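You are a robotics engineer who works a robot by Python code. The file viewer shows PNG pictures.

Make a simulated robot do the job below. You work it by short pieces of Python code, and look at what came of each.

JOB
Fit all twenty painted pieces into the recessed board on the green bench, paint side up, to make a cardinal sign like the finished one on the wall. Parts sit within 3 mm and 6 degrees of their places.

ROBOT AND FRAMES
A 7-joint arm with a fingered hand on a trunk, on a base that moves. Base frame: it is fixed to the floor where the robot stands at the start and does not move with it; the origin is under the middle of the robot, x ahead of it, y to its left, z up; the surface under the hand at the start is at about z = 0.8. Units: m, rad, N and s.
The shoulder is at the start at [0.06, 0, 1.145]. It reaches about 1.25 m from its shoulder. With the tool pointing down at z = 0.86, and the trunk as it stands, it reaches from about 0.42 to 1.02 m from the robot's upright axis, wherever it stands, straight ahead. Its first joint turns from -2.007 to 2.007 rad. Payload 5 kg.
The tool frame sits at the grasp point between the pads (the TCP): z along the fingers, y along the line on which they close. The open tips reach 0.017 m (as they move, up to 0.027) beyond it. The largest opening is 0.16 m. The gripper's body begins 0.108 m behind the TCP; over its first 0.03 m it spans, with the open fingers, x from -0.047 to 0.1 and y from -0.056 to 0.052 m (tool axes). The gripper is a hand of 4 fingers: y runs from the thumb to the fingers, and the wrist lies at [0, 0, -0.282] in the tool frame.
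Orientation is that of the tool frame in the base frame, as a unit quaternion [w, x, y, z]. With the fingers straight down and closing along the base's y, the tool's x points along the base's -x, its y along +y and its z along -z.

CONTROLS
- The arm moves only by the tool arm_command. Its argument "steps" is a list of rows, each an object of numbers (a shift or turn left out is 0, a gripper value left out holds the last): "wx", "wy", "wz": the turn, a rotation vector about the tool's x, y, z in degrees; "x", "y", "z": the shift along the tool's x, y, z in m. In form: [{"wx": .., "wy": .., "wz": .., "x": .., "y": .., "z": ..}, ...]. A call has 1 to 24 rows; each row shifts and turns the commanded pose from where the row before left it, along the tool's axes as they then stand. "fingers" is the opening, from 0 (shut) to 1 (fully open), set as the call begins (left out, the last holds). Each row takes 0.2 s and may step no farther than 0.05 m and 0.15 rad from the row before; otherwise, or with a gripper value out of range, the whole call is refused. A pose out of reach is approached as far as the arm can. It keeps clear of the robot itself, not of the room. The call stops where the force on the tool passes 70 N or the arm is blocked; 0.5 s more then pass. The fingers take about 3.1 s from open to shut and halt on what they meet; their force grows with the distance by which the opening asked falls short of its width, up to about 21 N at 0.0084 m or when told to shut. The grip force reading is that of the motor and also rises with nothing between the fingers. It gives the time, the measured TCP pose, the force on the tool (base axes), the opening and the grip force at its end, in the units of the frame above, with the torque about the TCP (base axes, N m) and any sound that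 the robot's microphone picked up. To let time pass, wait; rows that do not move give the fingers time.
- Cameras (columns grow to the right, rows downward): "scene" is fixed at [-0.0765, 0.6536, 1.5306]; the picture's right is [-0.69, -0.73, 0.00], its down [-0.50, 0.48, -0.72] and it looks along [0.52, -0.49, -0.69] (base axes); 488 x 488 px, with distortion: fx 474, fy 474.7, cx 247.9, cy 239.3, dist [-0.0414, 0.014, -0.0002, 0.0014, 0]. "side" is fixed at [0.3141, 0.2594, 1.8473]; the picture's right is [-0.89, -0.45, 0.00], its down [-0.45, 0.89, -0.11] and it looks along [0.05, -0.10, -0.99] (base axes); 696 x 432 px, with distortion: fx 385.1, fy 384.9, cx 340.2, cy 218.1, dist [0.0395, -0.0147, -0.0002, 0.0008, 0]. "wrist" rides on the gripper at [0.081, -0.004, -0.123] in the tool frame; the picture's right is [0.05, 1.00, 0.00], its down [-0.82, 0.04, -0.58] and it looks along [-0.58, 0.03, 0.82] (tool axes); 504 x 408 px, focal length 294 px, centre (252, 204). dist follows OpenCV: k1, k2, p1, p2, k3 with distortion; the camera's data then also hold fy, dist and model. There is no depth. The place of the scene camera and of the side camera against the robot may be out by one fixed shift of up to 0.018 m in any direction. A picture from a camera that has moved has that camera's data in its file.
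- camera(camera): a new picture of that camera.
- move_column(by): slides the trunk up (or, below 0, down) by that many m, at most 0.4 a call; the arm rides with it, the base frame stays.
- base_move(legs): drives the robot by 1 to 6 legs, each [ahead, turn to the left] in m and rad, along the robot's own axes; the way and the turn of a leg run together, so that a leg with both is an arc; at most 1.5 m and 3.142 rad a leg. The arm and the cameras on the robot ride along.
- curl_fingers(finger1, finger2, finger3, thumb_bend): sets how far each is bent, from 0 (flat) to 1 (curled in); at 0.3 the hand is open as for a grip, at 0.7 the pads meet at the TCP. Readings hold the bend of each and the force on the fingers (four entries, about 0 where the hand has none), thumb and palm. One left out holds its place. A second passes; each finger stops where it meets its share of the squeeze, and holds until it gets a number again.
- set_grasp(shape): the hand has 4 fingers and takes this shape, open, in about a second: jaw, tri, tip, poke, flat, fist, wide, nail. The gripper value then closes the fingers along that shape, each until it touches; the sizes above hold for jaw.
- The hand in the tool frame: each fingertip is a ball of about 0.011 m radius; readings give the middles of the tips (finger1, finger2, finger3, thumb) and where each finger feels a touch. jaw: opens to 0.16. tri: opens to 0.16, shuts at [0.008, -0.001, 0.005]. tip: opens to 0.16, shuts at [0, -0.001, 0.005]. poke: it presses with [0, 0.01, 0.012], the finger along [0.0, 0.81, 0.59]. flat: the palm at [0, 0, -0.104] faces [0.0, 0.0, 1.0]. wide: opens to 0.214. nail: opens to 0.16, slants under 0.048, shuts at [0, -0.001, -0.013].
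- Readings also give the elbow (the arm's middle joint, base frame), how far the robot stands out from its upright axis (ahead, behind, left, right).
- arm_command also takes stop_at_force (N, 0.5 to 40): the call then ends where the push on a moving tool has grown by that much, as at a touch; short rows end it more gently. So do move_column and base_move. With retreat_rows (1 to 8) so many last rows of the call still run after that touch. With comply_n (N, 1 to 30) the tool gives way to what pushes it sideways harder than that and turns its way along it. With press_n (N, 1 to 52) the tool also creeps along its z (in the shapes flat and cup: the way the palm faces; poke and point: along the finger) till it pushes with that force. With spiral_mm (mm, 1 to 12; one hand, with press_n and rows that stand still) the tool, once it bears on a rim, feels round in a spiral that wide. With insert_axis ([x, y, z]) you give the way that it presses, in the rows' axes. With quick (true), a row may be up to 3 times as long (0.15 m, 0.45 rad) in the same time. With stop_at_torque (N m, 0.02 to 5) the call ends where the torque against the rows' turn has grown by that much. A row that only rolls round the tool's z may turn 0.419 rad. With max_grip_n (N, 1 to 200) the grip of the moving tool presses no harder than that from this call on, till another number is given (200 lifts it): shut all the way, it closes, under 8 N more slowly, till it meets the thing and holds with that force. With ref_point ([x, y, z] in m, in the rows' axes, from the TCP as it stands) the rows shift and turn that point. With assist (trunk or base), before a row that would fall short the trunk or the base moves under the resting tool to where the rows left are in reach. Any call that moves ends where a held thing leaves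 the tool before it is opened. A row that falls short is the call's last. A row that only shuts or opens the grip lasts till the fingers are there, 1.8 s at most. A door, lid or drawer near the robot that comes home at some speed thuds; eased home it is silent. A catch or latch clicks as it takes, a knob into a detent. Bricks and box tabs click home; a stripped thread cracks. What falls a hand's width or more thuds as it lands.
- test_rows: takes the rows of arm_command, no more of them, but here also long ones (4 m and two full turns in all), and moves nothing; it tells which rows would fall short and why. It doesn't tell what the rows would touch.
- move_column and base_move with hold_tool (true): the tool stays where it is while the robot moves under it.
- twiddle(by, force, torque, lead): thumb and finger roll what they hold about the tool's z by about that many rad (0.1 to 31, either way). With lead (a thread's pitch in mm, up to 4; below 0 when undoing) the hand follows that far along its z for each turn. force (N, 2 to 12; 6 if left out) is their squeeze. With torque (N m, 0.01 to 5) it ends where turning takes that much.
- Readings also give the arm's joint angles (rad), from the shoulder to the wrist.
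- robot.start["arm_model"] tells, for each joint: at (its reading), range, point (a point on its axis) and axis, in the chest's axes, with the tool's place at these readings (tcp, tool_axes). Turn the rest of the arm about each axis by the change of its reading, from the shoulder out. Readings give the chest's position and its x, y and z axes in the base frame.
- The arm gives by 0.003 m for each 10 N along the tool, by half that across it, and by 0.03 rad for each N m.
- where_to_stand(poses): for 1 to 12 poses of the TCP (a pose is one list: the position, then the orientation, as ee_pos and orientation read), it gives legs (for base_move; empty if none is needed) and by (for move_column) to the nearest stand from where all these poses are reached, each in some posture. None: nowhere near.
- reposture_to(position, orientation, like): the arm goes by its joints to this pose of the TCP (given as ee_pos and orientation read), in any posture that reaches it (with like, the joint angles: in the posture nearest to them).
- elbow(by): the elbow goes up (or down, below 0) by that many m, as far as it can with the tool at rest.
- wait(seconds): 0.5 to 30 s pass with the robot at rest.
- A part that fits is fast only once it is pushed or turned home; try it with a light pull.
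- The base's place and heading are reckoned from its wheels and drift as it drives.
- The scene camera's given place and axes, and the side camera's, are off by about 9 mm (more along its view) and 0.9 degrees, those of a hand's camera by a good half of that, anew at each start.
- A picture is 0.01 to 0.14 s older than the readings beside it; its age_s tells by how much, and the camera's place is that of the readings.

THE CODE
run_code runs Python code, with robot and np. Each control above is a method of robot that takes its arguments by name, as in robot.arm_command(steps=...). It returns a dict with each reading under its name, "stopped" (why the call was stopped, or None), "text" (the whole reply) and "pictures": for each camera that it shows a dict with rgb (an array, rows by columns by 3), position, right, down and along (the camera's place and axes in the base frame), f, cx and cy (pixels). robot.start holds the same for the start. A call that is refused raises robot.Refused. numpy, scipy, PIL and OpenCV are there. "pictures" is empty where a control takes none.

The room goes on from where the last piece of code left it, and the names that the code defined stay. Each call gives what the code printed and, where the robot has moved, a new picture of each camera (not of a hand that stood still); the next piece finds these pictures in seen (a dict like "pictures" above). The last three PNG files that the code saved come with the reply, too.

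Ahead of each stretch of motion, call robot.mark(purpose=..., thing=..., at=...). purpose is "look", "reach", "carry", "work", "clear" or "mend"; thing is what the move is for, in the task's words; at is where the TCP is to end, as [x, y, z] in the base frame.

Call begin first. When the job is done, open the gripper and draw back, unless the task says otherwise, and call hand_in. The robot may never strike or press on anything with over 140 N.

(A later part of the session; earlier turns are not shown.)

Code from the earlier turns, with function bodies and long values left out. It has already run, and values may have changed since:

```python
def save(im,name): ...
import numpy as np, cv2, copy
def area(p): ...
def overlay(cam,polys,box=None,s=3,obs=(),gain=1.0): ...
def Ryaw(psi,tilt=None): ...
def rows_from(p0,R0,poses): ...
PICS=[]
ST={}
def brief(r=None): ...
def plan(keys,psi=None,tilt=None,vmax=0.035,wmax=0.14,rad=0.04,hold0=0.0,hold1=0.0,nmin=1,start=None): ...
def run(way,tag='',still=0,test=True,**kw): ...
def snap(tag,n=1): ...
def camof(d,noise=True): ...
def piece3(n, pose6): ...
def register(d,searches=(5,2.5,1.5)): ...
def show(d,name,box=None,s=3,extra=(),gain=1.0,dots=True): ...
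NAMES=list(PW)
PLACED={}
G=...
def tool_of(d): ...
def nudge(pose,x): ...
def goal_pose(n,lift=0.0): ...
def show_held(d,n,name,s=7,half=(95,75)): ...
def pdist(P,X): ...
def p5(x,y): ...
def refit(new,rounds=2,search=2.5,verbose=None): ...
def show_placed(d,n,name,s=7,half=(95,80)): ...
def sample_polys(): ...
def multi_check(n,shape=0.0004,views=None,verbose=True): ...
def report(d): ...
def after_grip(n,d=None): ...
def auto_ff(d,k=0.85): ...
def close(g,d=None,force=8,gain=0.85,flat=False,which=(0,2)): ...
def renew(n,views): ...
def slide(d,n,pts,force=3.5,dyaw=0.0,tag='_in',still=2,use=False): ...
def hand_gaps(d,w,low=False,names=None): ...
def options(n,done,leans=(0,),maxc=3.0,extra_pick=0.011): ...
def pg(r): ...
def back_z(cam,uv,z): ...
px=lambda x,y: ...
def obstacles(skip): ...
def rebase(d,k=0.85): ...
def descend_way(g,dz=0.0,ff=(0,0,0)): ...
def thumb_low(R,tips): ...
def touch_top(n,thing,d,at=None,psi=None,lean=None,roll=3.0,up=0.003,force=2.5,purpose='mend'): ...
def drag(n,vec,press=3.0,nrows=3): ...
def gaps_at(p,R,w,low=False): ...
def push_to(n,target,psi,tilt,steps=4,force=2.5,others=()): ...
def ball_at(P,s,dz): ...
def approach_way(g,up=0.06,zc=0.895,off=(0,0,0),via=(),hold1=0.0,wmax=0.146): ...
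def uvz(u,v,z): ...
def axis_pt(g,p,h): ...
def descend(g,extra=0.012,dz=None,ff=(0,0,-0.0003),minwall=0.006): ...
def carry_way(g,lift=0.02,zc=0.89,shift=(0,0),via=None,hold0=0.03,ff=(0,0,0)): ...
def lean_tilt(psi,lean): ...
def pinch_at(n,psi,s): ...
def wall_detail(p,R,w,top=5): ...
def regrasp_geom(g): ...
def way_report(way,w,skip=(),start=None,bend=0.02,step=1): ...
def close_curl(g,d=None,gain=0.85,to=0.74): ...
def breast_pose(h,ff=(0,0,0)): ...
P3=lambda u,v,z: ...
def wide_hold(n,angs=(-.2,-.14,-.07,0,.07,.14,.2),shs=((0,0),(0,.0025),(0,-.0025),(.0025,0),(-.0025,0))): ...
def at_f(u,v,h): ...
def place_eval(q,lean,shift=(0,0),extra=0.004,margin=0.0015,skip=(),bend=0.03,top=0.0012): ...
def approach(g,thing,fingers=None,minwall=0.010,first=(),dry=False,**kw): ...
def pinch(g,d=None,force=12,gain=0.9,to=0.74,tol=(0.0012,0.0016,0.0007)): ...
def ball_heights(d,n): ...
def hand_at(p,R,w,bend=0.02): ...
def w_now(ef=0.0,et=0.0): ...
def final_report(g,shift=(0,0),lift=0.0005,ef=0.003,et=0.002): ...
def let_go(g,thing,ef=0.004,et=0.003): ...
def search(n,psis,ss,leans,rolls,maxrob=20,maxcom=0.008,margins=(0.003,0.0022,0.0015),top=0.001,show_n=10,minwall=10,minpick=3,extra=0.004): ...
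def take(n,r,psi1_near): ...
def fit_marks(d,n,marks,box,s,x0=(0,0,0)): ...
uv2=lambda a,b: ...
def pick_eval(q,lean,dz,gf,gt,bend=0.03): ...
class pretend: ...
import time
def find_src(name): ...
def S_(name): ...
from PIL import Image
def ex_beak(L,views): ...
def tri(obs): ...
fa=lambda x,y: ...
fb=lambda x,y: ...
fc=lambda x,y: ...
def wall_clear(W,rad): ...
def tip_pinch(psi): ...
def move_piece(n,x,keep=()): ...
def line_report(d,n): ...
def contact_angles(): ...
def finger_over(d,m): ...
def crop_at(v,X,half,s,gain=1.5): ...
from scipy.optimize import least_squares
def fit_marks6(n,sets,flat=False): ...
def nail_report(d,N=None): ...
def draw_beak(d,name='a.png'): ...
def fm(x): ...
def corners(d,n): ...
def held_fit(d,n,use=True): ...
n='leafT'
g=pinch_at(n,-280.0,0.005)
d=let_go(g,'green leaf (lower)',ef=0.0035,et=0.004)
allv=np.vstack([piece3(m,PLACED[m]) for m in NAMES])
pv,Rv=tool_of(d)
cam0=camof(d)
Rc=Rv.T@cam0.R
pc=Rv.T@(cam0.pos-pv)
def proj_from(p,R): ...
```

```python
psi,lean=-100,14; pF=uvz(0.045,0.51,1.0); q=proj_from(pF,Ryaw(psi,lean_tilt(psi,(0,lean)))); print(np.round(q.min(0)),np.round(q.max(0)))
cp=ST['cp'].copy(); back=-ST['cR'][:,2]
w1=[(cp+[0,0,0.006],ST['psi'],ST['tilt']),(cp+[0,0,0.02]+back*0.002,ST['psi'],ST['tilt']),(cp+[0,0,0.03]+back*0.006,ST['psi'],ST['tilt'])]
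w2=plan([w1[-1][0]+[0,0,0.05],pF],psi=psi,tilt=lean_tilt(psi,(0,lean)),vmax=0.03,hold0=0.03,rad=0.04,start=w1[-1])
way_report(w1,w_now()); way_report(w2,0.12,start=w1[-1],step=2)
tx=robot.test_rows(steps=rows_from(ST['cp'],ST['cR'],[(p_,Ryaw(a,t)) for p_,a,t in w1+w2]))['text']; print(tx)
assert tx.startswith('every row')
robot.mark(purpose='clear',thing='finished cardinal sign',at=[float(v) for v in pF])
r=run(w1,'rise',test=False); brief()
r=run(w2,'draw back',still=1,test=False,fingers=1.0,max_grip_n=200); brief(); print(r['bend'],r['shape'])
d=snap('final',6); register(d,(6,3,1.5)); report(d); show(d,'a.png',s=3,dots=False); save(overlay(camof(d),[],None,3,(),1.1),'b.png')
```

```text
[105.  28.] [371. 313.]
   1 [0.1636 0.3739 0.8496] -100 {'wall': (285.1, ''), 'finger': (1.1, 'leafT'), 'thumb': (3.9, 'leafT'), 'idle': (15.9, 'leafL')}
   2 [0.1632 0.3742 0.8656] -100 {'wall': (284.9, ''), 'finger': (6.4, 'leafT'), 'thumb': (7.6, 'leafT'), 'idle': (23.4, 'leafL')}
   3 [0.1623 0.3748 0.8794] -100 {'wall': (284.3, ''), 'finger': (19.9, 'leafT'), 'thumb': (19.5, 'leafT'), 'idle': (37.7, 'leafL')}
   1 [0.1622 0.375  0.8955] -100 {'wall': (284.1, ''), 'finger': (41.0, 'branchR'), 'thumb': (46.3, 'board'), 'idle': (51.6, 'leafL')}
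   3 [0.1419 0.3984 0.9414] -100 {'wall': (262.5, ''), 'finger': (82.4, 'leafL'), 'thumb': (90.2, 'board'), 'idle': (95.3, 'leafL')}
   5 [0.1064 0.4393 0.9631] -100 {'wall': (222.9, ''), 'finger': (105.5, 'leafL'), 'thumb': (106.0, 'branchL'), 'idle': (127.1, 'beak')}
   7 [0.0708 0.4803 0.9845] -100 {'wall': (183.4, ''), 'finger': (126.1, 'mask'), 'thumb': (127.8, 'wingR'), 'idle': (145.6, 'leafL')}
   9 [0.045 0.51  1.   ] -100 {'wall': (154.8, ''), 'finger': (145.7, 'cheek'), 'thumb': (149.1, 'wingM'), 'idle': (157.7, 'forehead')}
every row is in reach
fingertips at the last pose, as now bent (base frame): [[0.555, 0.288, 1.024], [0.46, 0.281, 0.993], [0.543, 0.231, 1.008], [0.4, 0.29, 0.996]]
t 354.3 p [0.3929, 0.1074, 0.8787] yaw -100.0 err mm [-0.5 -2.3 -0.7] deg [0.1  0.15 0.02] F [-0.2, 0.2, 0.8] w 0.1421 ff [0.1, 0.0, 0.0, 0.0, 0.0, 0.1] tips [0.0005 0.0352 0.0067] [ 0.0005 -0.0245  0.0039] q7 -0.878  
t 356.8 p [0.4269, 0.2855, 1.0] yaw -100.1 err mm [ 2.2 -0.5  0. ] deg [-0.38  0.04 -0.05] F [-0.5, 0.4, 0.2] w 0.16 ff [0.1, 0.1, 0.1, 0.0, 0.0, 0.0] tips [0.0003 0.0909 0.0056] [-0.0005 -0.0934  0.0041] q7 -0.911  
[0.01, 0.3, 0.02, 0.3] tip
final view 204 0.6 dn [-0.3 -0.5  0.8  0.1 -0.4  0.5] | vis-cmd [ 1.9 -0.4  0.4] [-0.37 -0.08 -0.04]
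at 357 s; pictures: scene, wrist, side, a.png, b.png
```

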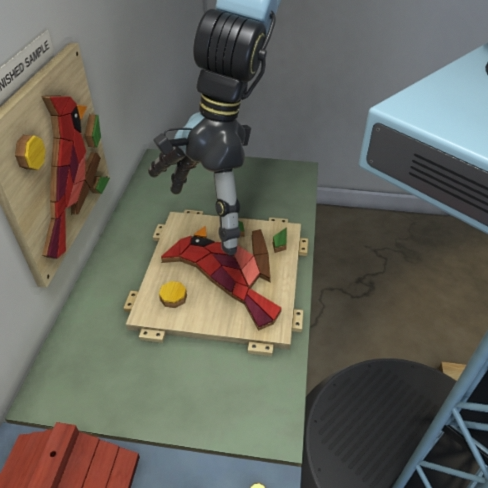

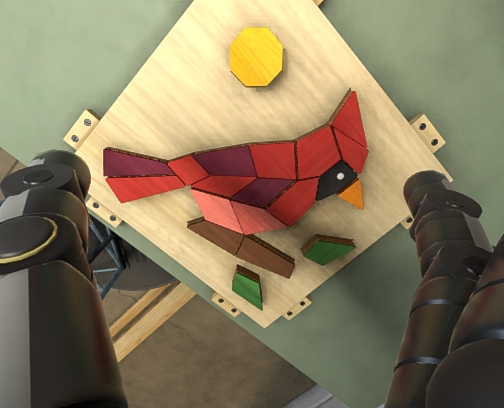

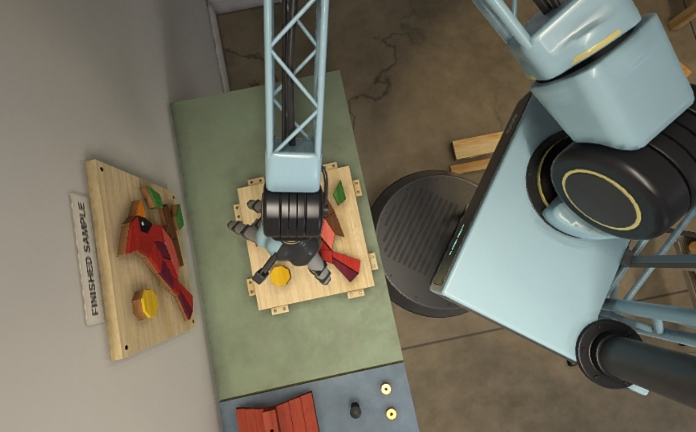

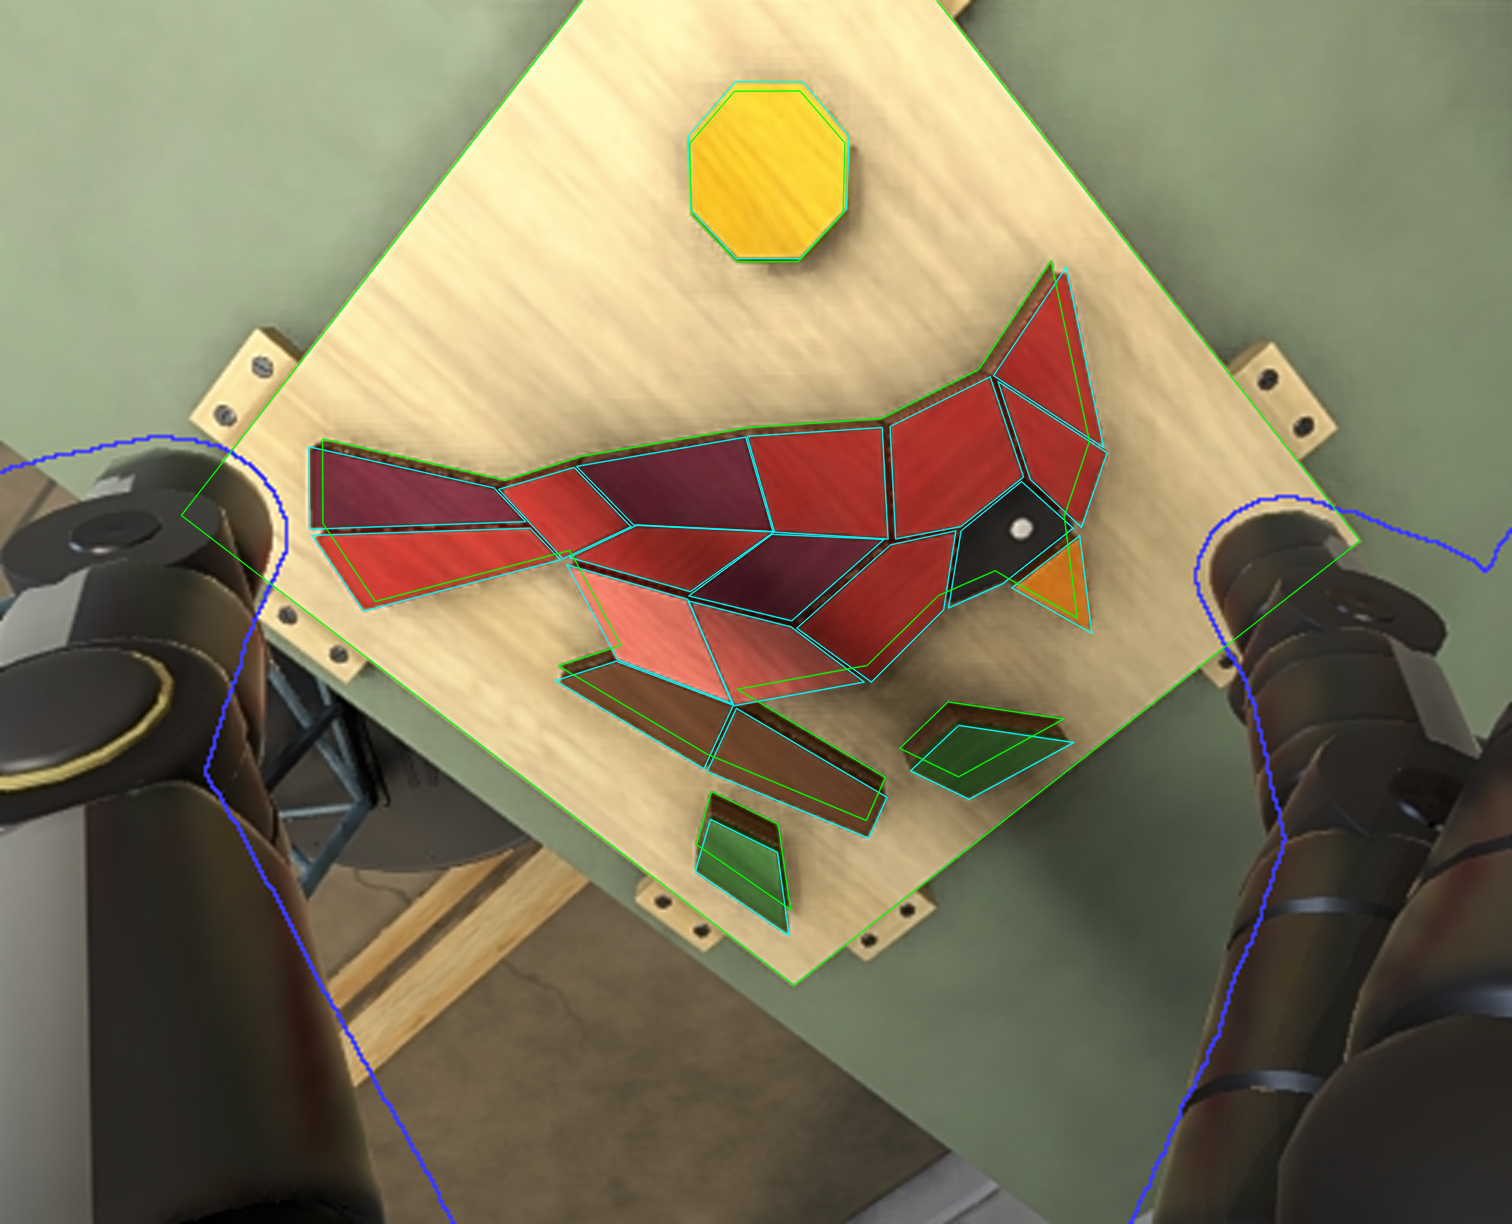

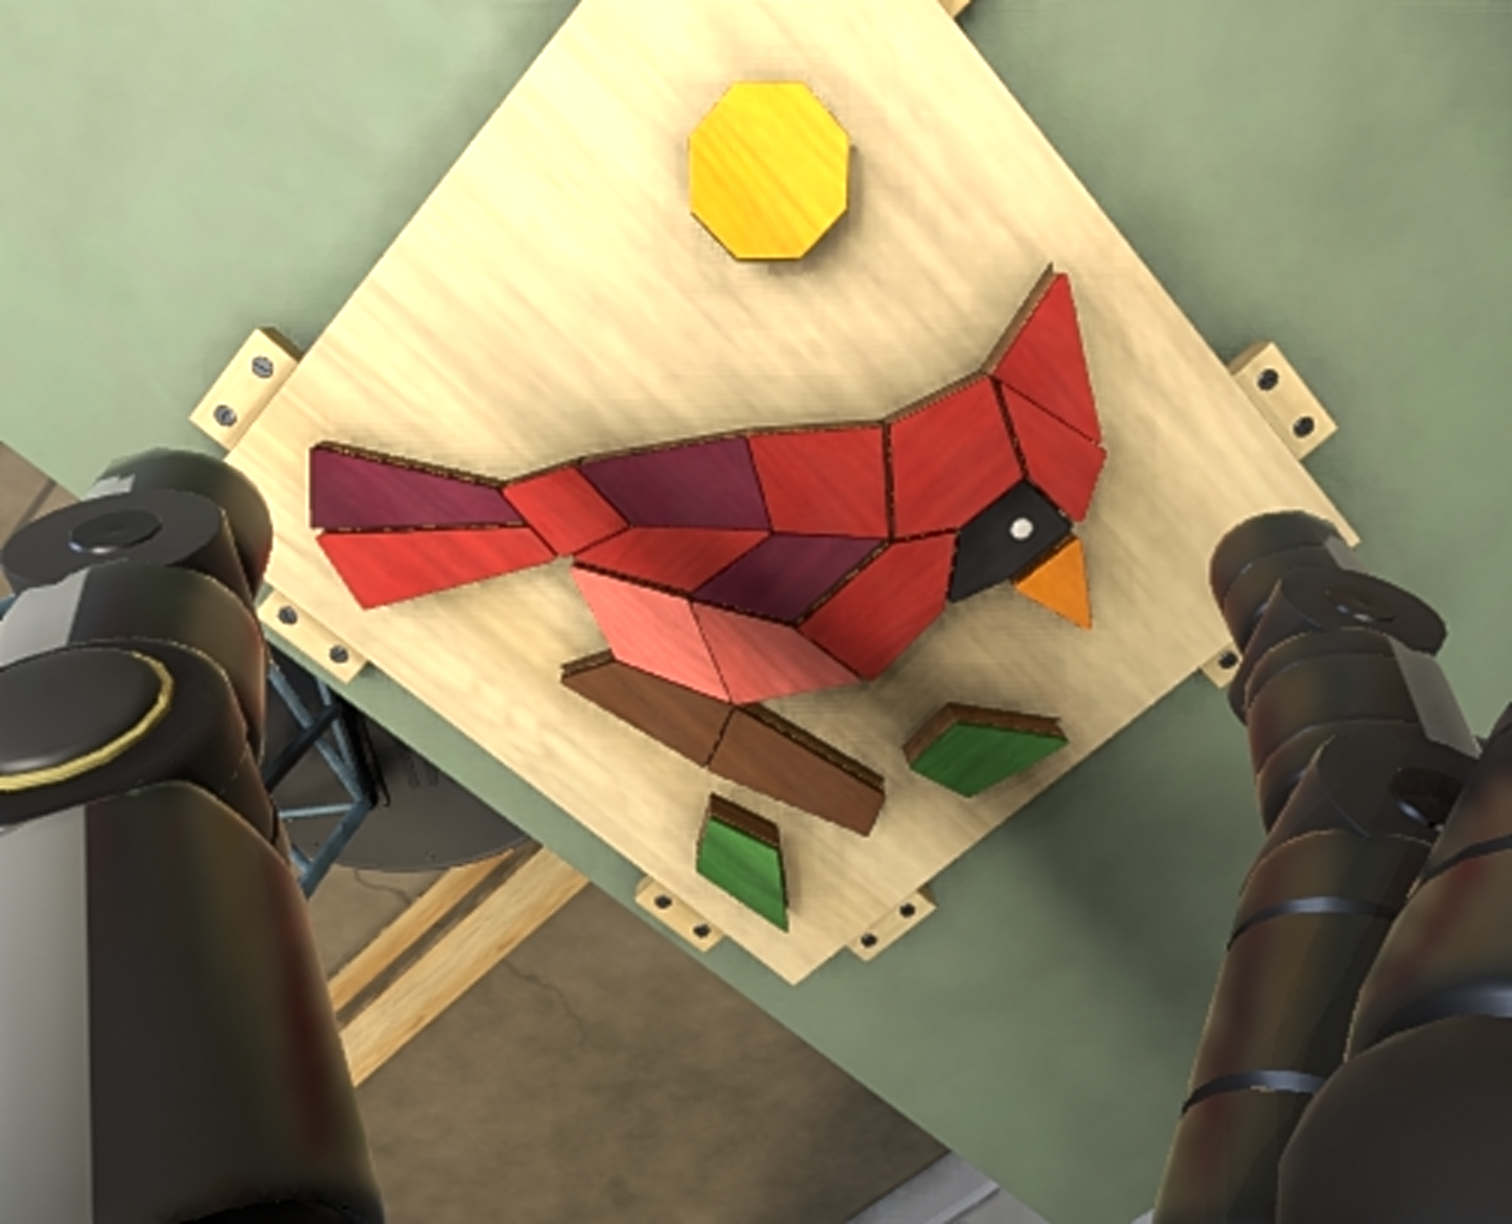

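```python
t0=time.time()
L=refit([d],rounds=2,search=2)
for m in NAMES:
    po=G['po'+m]; print('%-9s off %.1f mm'%(m,np.hypot(*po[:2])*1000),np.round(po[:2]*1000,1),'yaw %.1f'%np.degrees(po[2]),'points in the last view',len(d['obs'].get('pl:'+m,[])))
print(time.time()-t0)
for m in NAMES: multi_check(m)
cam=camof(d)
save(overlay(cam,[(piece3(m,goal_pose(m)),(0,255,0)) for m in NAMES],(160,80,380,290),7,(),1.3),'a.png')
im=seen['side']['rgb'][150:370,80:210]; im2=seen['scene']['rgb'][60:290,0:130]
A=np.array(Image.fromarray(np.rot90(im,-1).copy()).resize((1100,650),Image.LANCZOS)); Image.fromarray(A).save('b.png')
```

```text
he [ 0.0005  0.0035  0.0036  0.0028  0.0042 -0.0016] [0.0001 0.0001 0.0002 0.0003 0.0004 0.0004]
zt [0.801] zb [0.8173] dep [0.0059] tp [0.0046] bias [0.1629]
final [-0.3 -0.6  0.8  0.  -0.4  0.5] 205 0.55
gaps [0.0007] [0.0001] worst shape [(1.1, 'bird'), (1.3, 'wingR'), (1.4, 'breast'), (1.6, 'cheek')]
belly2    off 0.8 mm [-0.4 -0.8] yaw -0.5 points in the last view 4
beak      off 1.1 mm [ 0.4 -1. ] yaw -0.0 points in the last view 9
leafL     off 0.4 mm [-0.1  0.4] yaw -0.2 points in the last view 12
branchR   off 0.5 mm [-0.5 -0.3] yaw -0.0 points in the last view 8
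branchL   off 0.4 mm [-0.4  0.2] yaw -0.1 points in the last view 8
rump      off 0.4 mm [-0.3 -0.3] yaw -0.9 points in the last view 3
wingR     off 1.7 mm [1.  1.3] yaw -0.2 points in the last view 4
leafT     off 0.5 mm [-0.5  0.2] yaw -0.2 points in the last view 7
breast    off 1.2 mm [-1.1 -0.4] yaw 1.2 points in the last view 8
forehead  off 0.6 mm [ 0.5 -0.3] yaw -0.1 points in the last view 3
crest     off 0.7 mm [-0.6 -0.2] yaw 0.0 points in the last view 12
mask      off 1.5 mm [-1.5  0.5] yaw 0.7 points in the last view 6
belly1    off 1.6 mm [-1.6 -0.5] yaw -0.0 points in the last view 9
wingD     off 2.0 mm [-1.7  1.1] yaw 1.0 points in the last view 4
tailR     off 0.4 mm [-0.2 -0.4] yaw -0.1 points in the last view 16
wingM     off 0.4 mm [-0.3  0.3] yaw -0.0 points in the last view 8
cheek     off 0.5 mm [-0.1  0.5] yaw -0.1 points in the last view 10
tailM     off 0.7 mm [-0.   0.7] yaw 0.1 points in the last view 6
sun       off 0.2 mm [-0.2  0.1] yaw -0.4 points in the last view 16
back      off 1.4 mm [-1.3  0.5] yaw -0.1 points in the last view 11
59.095969438552856
belly2    views 27 off [-0.   -0.86] yaw -0.8 tilt [ 1.  -0.4] +- [0.2 0.2] height 0.1+-0.1 corners [-0.2 -0.3  0.4  0.4] med 0.51
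beak      views 3 off [ 0.36 -1.25] yaw -0.1 tilt [-0.7  1. ] +- [1.  1.1] height -0.3+-0.2 corners [-0.5  0.1 -0.1] med 0.35
leafL     views 15 off [0.08 0.51] yaw -0.4 tilt [ 0.6 -0.3] +- [0.2 0.1] height -0.0+-0.0 corners [ 0.  -0.2 -0.3  0.2] med 0.54
branchR   views 6 off [-0.24 -0.2 ] yaw -0.3 tilt [1.1 0.2] +- [1.  0.9] height 0.1+-0.3 corners [ 0.7  0.3 -0.7 -0.4] med 0.19
branchL   views 63 off [-0.93 -0.52] yaw -0.1 tilt [-2.4  1. ] +- [0.3 0.2] height -0.8+-0.1 corners [-1.4 -0.8  0.2 -1.1] med 0.59
rump      views 8 off [-0.43 -0.1 ] yaw -0.4 tilt [-0.   0.2] +- [0.7 0.8] height -0.3+-0.2 corners [-0.2 -0.3 -0.3 -0.2] med 0.32
wingR     views 16 off [1.03 1.36] yaw -0.0 tilt [-0.1  0.3] +- [0.4 0.1] height 0.2+-0.0 corners [ 0.2  0.4  0.2 -0. ] med 0.65
leafT     views 2 off [-0.69 -0.01] yaw -0.3 tilt [-0.3  0.5] +- [1.3 1.5] height -0.2+-1.1 corners [-0.4 -0.2 -0.  -0.1] med 0.12
breast    views 10 off [-1.01 -0.28] yaw 0.8 tilt [0.7 0.1] +- [0.3 0.4] height 0.2+-0.1 corners [ 0.4  0.1 -0.2  0.   0.4] med 0.30
forehead  views 6 off [-1.65  0.02] yaw -0.8 tilt [1.3 2. ] +- [3.9 2.9] height -2.7+-1.6 corners [-1.5 -2.7 -3.8 -3.5] med 0.22
crest     views 27 off [-0.52 -0.08] yaw 0.0 tilt [ 0.  -0.4] +- [0.1 0.2] height -0.1+-0.0 corners [-0.  -0.1 -0.3] med 0.34
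mask      views 7 off [-1.53  1.31] yaw 0.7 tilt [0.9 0.6] +- [2.4 1.6] height -0.5+-0.4 corners [-0.2 -0.6 -0.7 -0.7 -0.2] med 0.22
belly1    views 40 off [-1.51 -0.65] yaw -0.1 tilt [-0.4  0.9] +- [0.1 0.1] height -0.1+-0.0 corners [ 0.3 -0.6 -0.4  0.1] med 0.57
wingD     views 16 off [-2.08 -1.02] yaw 0.7 tilt [-4.8 -0.8] +- [0.9 0.3] height 0.7+-0.2 corners [ 2.1  0.3 -1.   0.3] med 0.47
tailR     views 45 off [-0.45 -0.08] yaw -0.0 tilt [0.8 0. ] +- [0.2 0.1] height 0.2+-0.0 corners [ 0.2  0.4 -0.1  0. ] med 0.40
wingM     views 33 off [-0.41  0.19] yaw 0.0 tilt [-0.4  0.2] +- [0.1 0.1] height -0.2+-0.0 corners [-0.1 -0.2 -0.5 -0.2] med 0.72
cheek     views 19 off [0.08 0.02] yaw -0.1 tilt [-1.4 -0.6] +- [0.2 0.4] height 0.5+-0.1 corners [-0.1  0.9  1.1  0.9 -0. ] med 0.34
tailM     views 45 off [-0.02  0.25] yaw 0.0 tilt [-1.4  0.2] +- [0.2 0.1] height 0.1+-0.0 corners [ 0.4  0.2 -0.1 -0.3] med 0.54
sun       views 34 off [-0.22  0.34] yaw 0.0 tilt [0.3 0.2] +- [0.1 0.1] height -0.1+-0.0 corners [-0.3 -0.2 -0.1  0.   0.1 -0.  -0.2 -0.3] med 0.39
back      views 19 off [-1.33  0.42] yaw -0.1 tilt [-0.2  0.3] +- [0.1 0.1] height -0.0+-0.0 corners [ 0.   0.1 -0.  -0.2] med 0.31
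at 357 s; pictures: a.png, b.png
```

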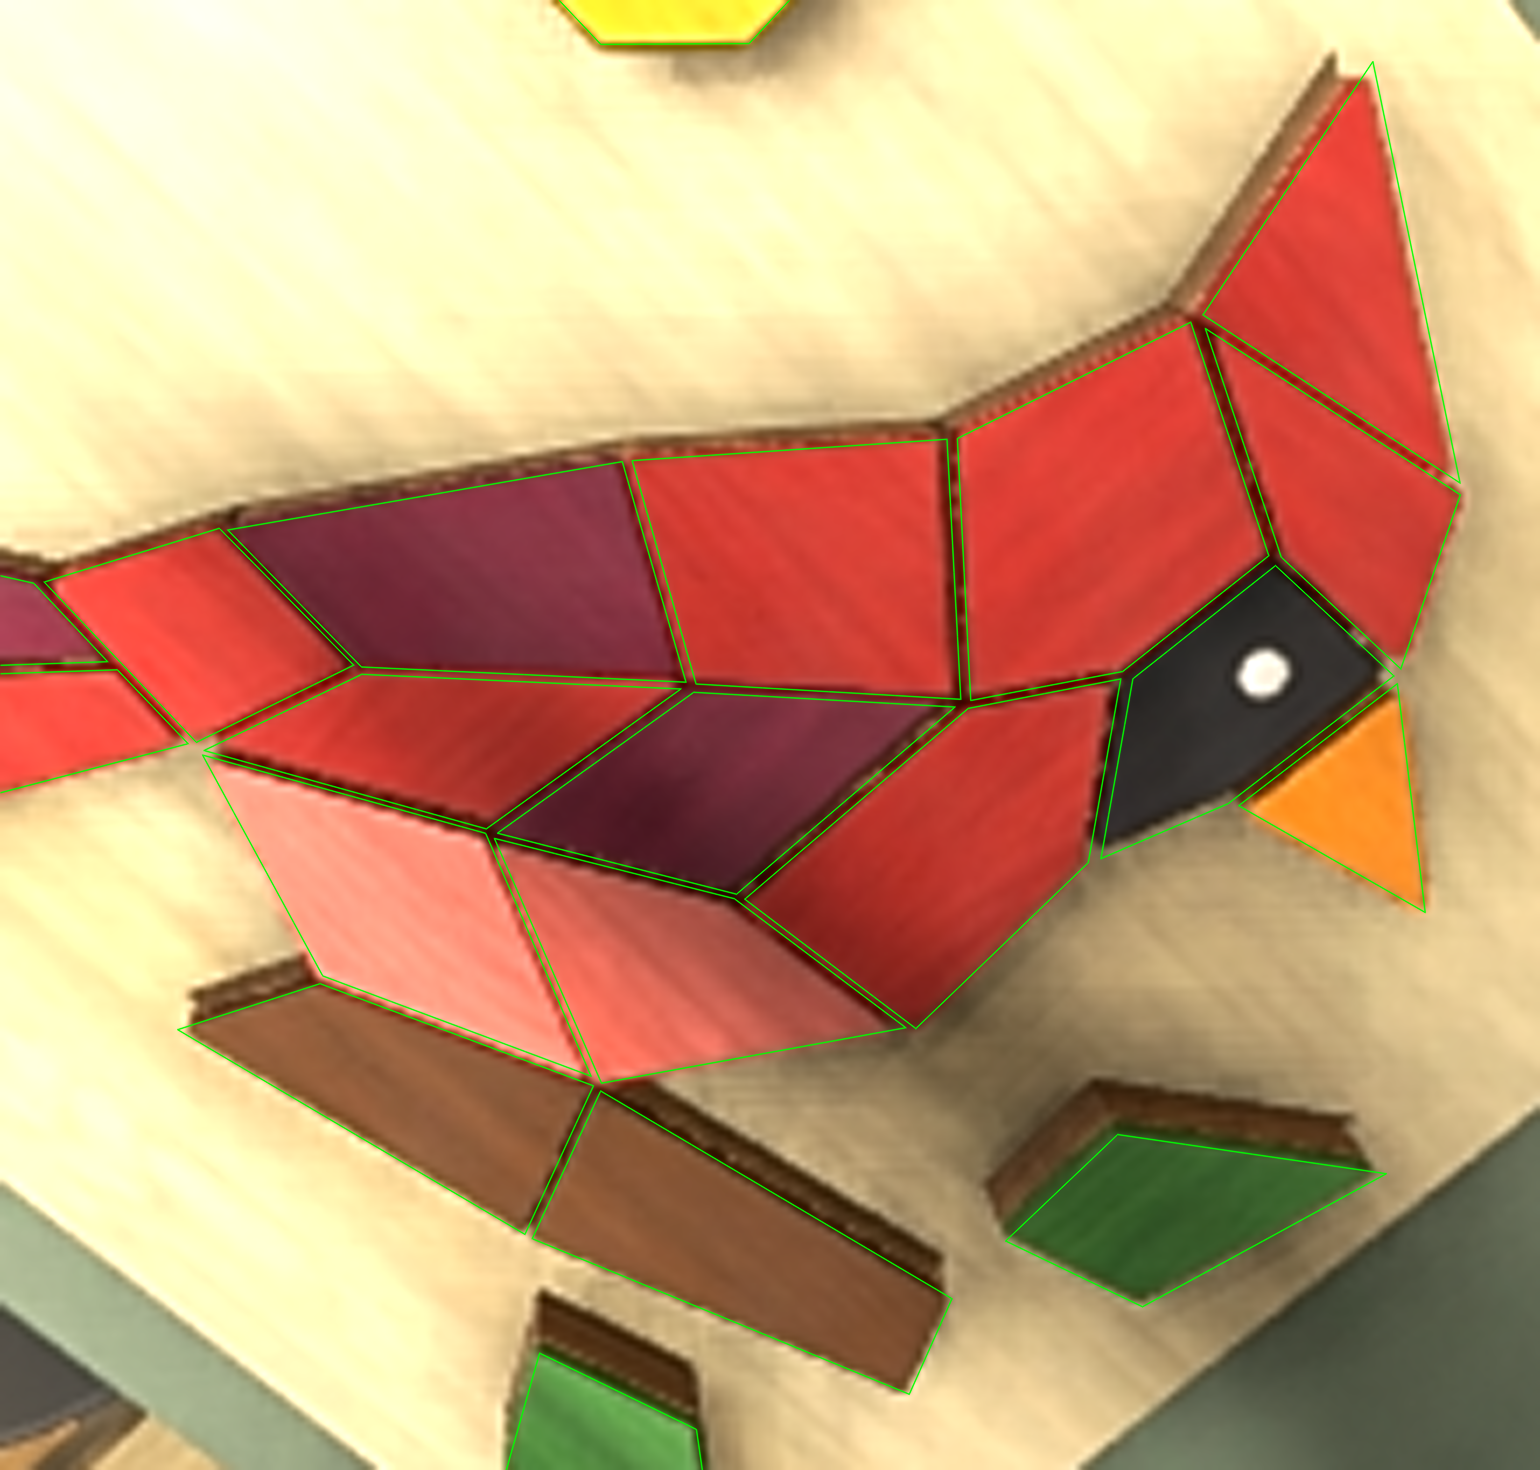

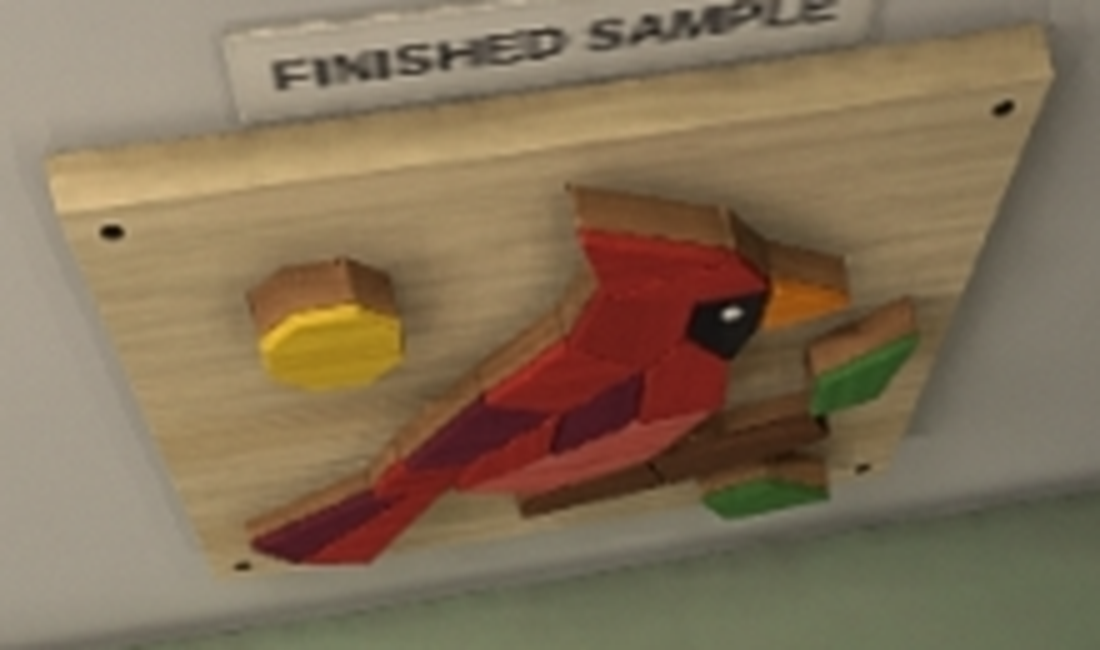

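```python
m='wingD'; ims=[]; BX={}
for tag in ('beak_hover','leafL_near','branchR_hover','final'):
    v=[x for x in PICS if x['tag']==tag][-1]; cam=camof(v); Q=cam.proj(piece3(m,PLACED[m])); c=(Q.min(0)+Q.max(0))/2; box=(int(c[0]-50),int(c[1]-45),int(c[0]+50),int(c[1]+45)); BX[tag]=box; print(tag,np.round(Q,0).tolist(),box)
    im=overlay(cam,[(piece3(m,PLACED[m]),(255,255,0))],box,8,(),1.7); out=np.zeros((720,800,3),np.uint8); out[:im.shape[0],:im.shape[1]]=im; ims.append(out)
save(np.vstack([np.hstack(ims[:2]),np.hstack(ims[2:])]),'a.png')
print({k:round(float(G['h'+k+'_'][0]*1000),1) for k in NAMES})
print([v['tag'] for v in PICS if v.get('state',{}).get(m)=='placed'])
```

```text
beak_hover [[379.0, -8.0], [359.0, 97.0], [429.0, 37.0], [469.0, -69.0]] (364, -30, 464, 59)
leafL_near [[197.0, 284.0], [131.0, 263.0], [158.0, 302.0], [204.0, 319.0]] (117, 246, 217, 336)
branchR_hover [[164.0, 230.0], [89.0, 215.0], [131.0, 258.0], [185.0, 272.0]] (87, 198, 187, 288)
final [[263.0, 206.0], [294.0, 179.0], [257.0, 178.0], [229.0, 198.0]] (211, 147, 311, 237)
{'belly2': 19.0, 'beak': 23.2, 'leafL': 24.7, 'branchR': 19.7, 'branchL': 19.4, 'rump': 18.5, 'wingR': 20.5, 'leafT': 24.9, 'breast': 22.0, 'forehead': 23.9, 'crest': 24.1, 'mask': 23.4, 'belly1': 20.4, 'wingD': 21.5, 'tailR': 17.8, 'wingM': 21.1, 'cheek': 22.4, 'tailM': 18.2, 'sun': 25.2, 'back': 21.5}
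['wingD_free', 'mask_pre', 'mask_low', 'mask_grip', 'mask_lift', 'mask_hover', 'mask_near', 'mask_in', 'mask_free', 'mask_free2', 'beak_pre', 'beak_low', 'beak_slid', 'beak_pre', 'beak_low', 'beak_grip', 'beak_grip', 'beak_hover', 'beak_near', 'beak_in', 'beak_free', 'leafL_pre', 'leafL_low', 'leafL_grip', 'leafL_hover', 'leafL_near', 'leafL_in', 'leafL_free', 'beak_over', 'beak_touch', 'beak_drag', 'beak_off', 'branchR_pre', 'branchR_low', 'branchR_grip', 'branchR_hover', 'branchR_near', 'branchR_near2', 'branchR_in', 'branchR_free', 'leafT_pre', 'leafT_low', 'leafT_grip', 'leafT_hover', 'leafT_near', 'leafT_in', 'leafT_free', 'final']
at 357 s; pictures: a.png
```

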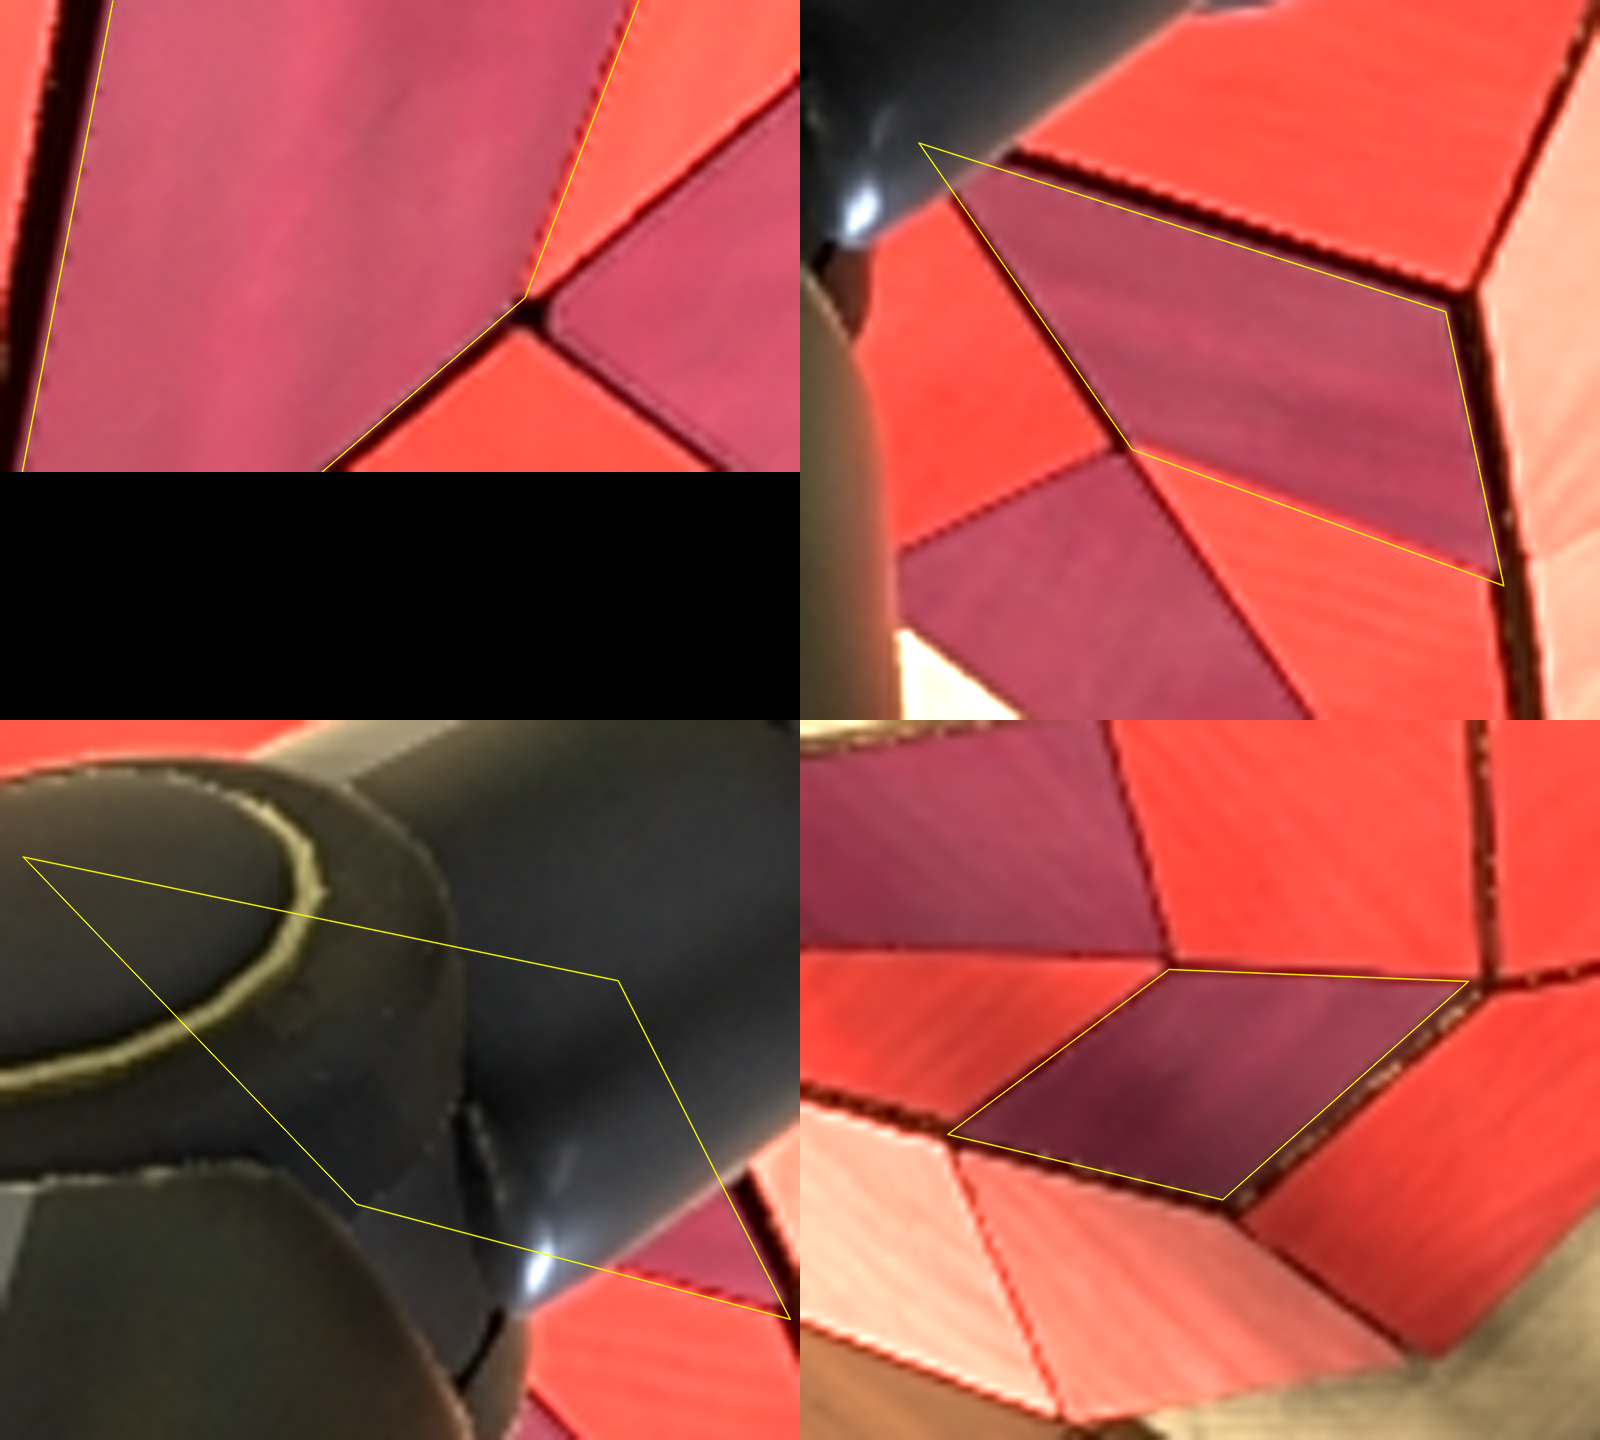

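```python
def own_border(v,m,step=0.004,rng=3.5):
    """walk from inside the face outward to where its colour ends"""
    cam=camof(v); P=piece3(m,PLACED[m]); img=cam.img.astype(np.float32); c=cam.proj(P.mean(0)[None])[0]; out=[]
    from scipy.ndimage import map_coordinates
    for i in range(len(P)):
        a,b=P[i],P[(i+1)%len(P)]; k=int(np.linalg.norm(b-a)/step)
        for t in np.linspace(0.15,0.85,k):
            q0,q1=cam.proj(np.array([a+t*(b-a),a+(t+.01)*(b-a)])); e=(q1-q0)/np.linalg.norm(q1-q0); nn=np.array([-e[1],e[0]]); nn*=np.sign(nn@(q0-c))
            if not(6<q0[0]<498 and 6<q0[1]<402) or v['mask'][int(q0[1]),int(q0[0])]: continue
            s=np.arange(-rng-2,rng+.01,0.1); X=q0+s[:,None]*nn; col=np.stack([map_coordinates(img[...,j],[X[:,1],X[:,0]],order=1) for j in range(3)],1)
            dd=np.linalg.norm(col-col[:12].mean(0),axis=1); 
            if dd.max()<30: continue
            j0=np.argmax(dd>22); top=dd[j0:j0+18].max(); j=np.argmax(dd>0.5*top)
            if j>14: out.append(X[j])
    return np.array(out)
for m,tags in (('wingD',('mask_free2','beak_hover','beak_free','leafL_near','leafL_free','final')),('forehead',('beak_free','leafL_near','beak_over','beak_off','final')),('mask',('beak_off','branchR_hover','final'))):
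    ss=[]
    for tag in tags:
        v=[x for x in PICS if x['tag']==tag][-1]; o=own_border(v,m)
        if len(o): ss.append((v,o,(0,0),1))
    print(m,[(s[0]['tag'],len(s[1])) for s in ss])
    def f(x,flat=False):
        xx=np.r_[x[:3]/1000,np.radians(x[3:6])]; P=piece3(m,nudge(goal_pose(m),xx)); out=[]
        for v,o,_,_ in ss:
            Q=camof(v).proj(P); Q=Q if area(Q)>0 else Q[::-1]; out.append(pdist(Q,o)[0]+x[6])
        return np.concatenate(out)
    r_=least_squares(f,np.r_[G['po'+m][:2]*1000,0,0,0,0,0],loss='cauchy',f_scale=0.6); sg=np.sqrt(np.diag(np.linalg.inv(r_.jac.T@r_.jac)))*0.5
    print('   dx dy dz',np.round(r_.x[:3],1),'tilt',np.round(r_.x[3:5],1),'yaw %.1f'%r_.x[5],'sig',np.round(sg[:6],1),'median px %.2f'%np.median(np.abs(r_.fun)))
```

```text
wingD [('mask_free2', 26), ('beak_hover', 24), ('beak_free', 23), ('leafL_near', 32), ('leafL_free', 36), ('final', 38)]
   dx dy dz [-1.6  1.1 -0.6] tilt [ 0.2 -0.6] yaw 0.6 sig [0.1 0.1 0.1 0.5 0.3 0.2] median px 0.13
forehead [('beak_free', 9), ('leafL_near', 7), ('beak_over', 32), ('beak_off', 32), ('final', 30)]
   dx dy dz [ 0.5 -0.2 -0.1] tilt [-0.6  0.3] yaw 0.1 sig [0.1 0.1 0.2 0.5 0.6 0.2] median px 0.14
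mask [('beak_off', 16), ('branchR_hover', 22), ('final', 30)]
   dx dy dz [-1.1  1.  -0.4] tilt [ 0.2 -1.5] yaw -0.3 sig [0.2 0.1 0.2 0.6 0.9 0.5] median px 0.26
at 357 s; pictures: none, as the robot has not moved
```

Request:
hand_in()

```text
Handed in.
```

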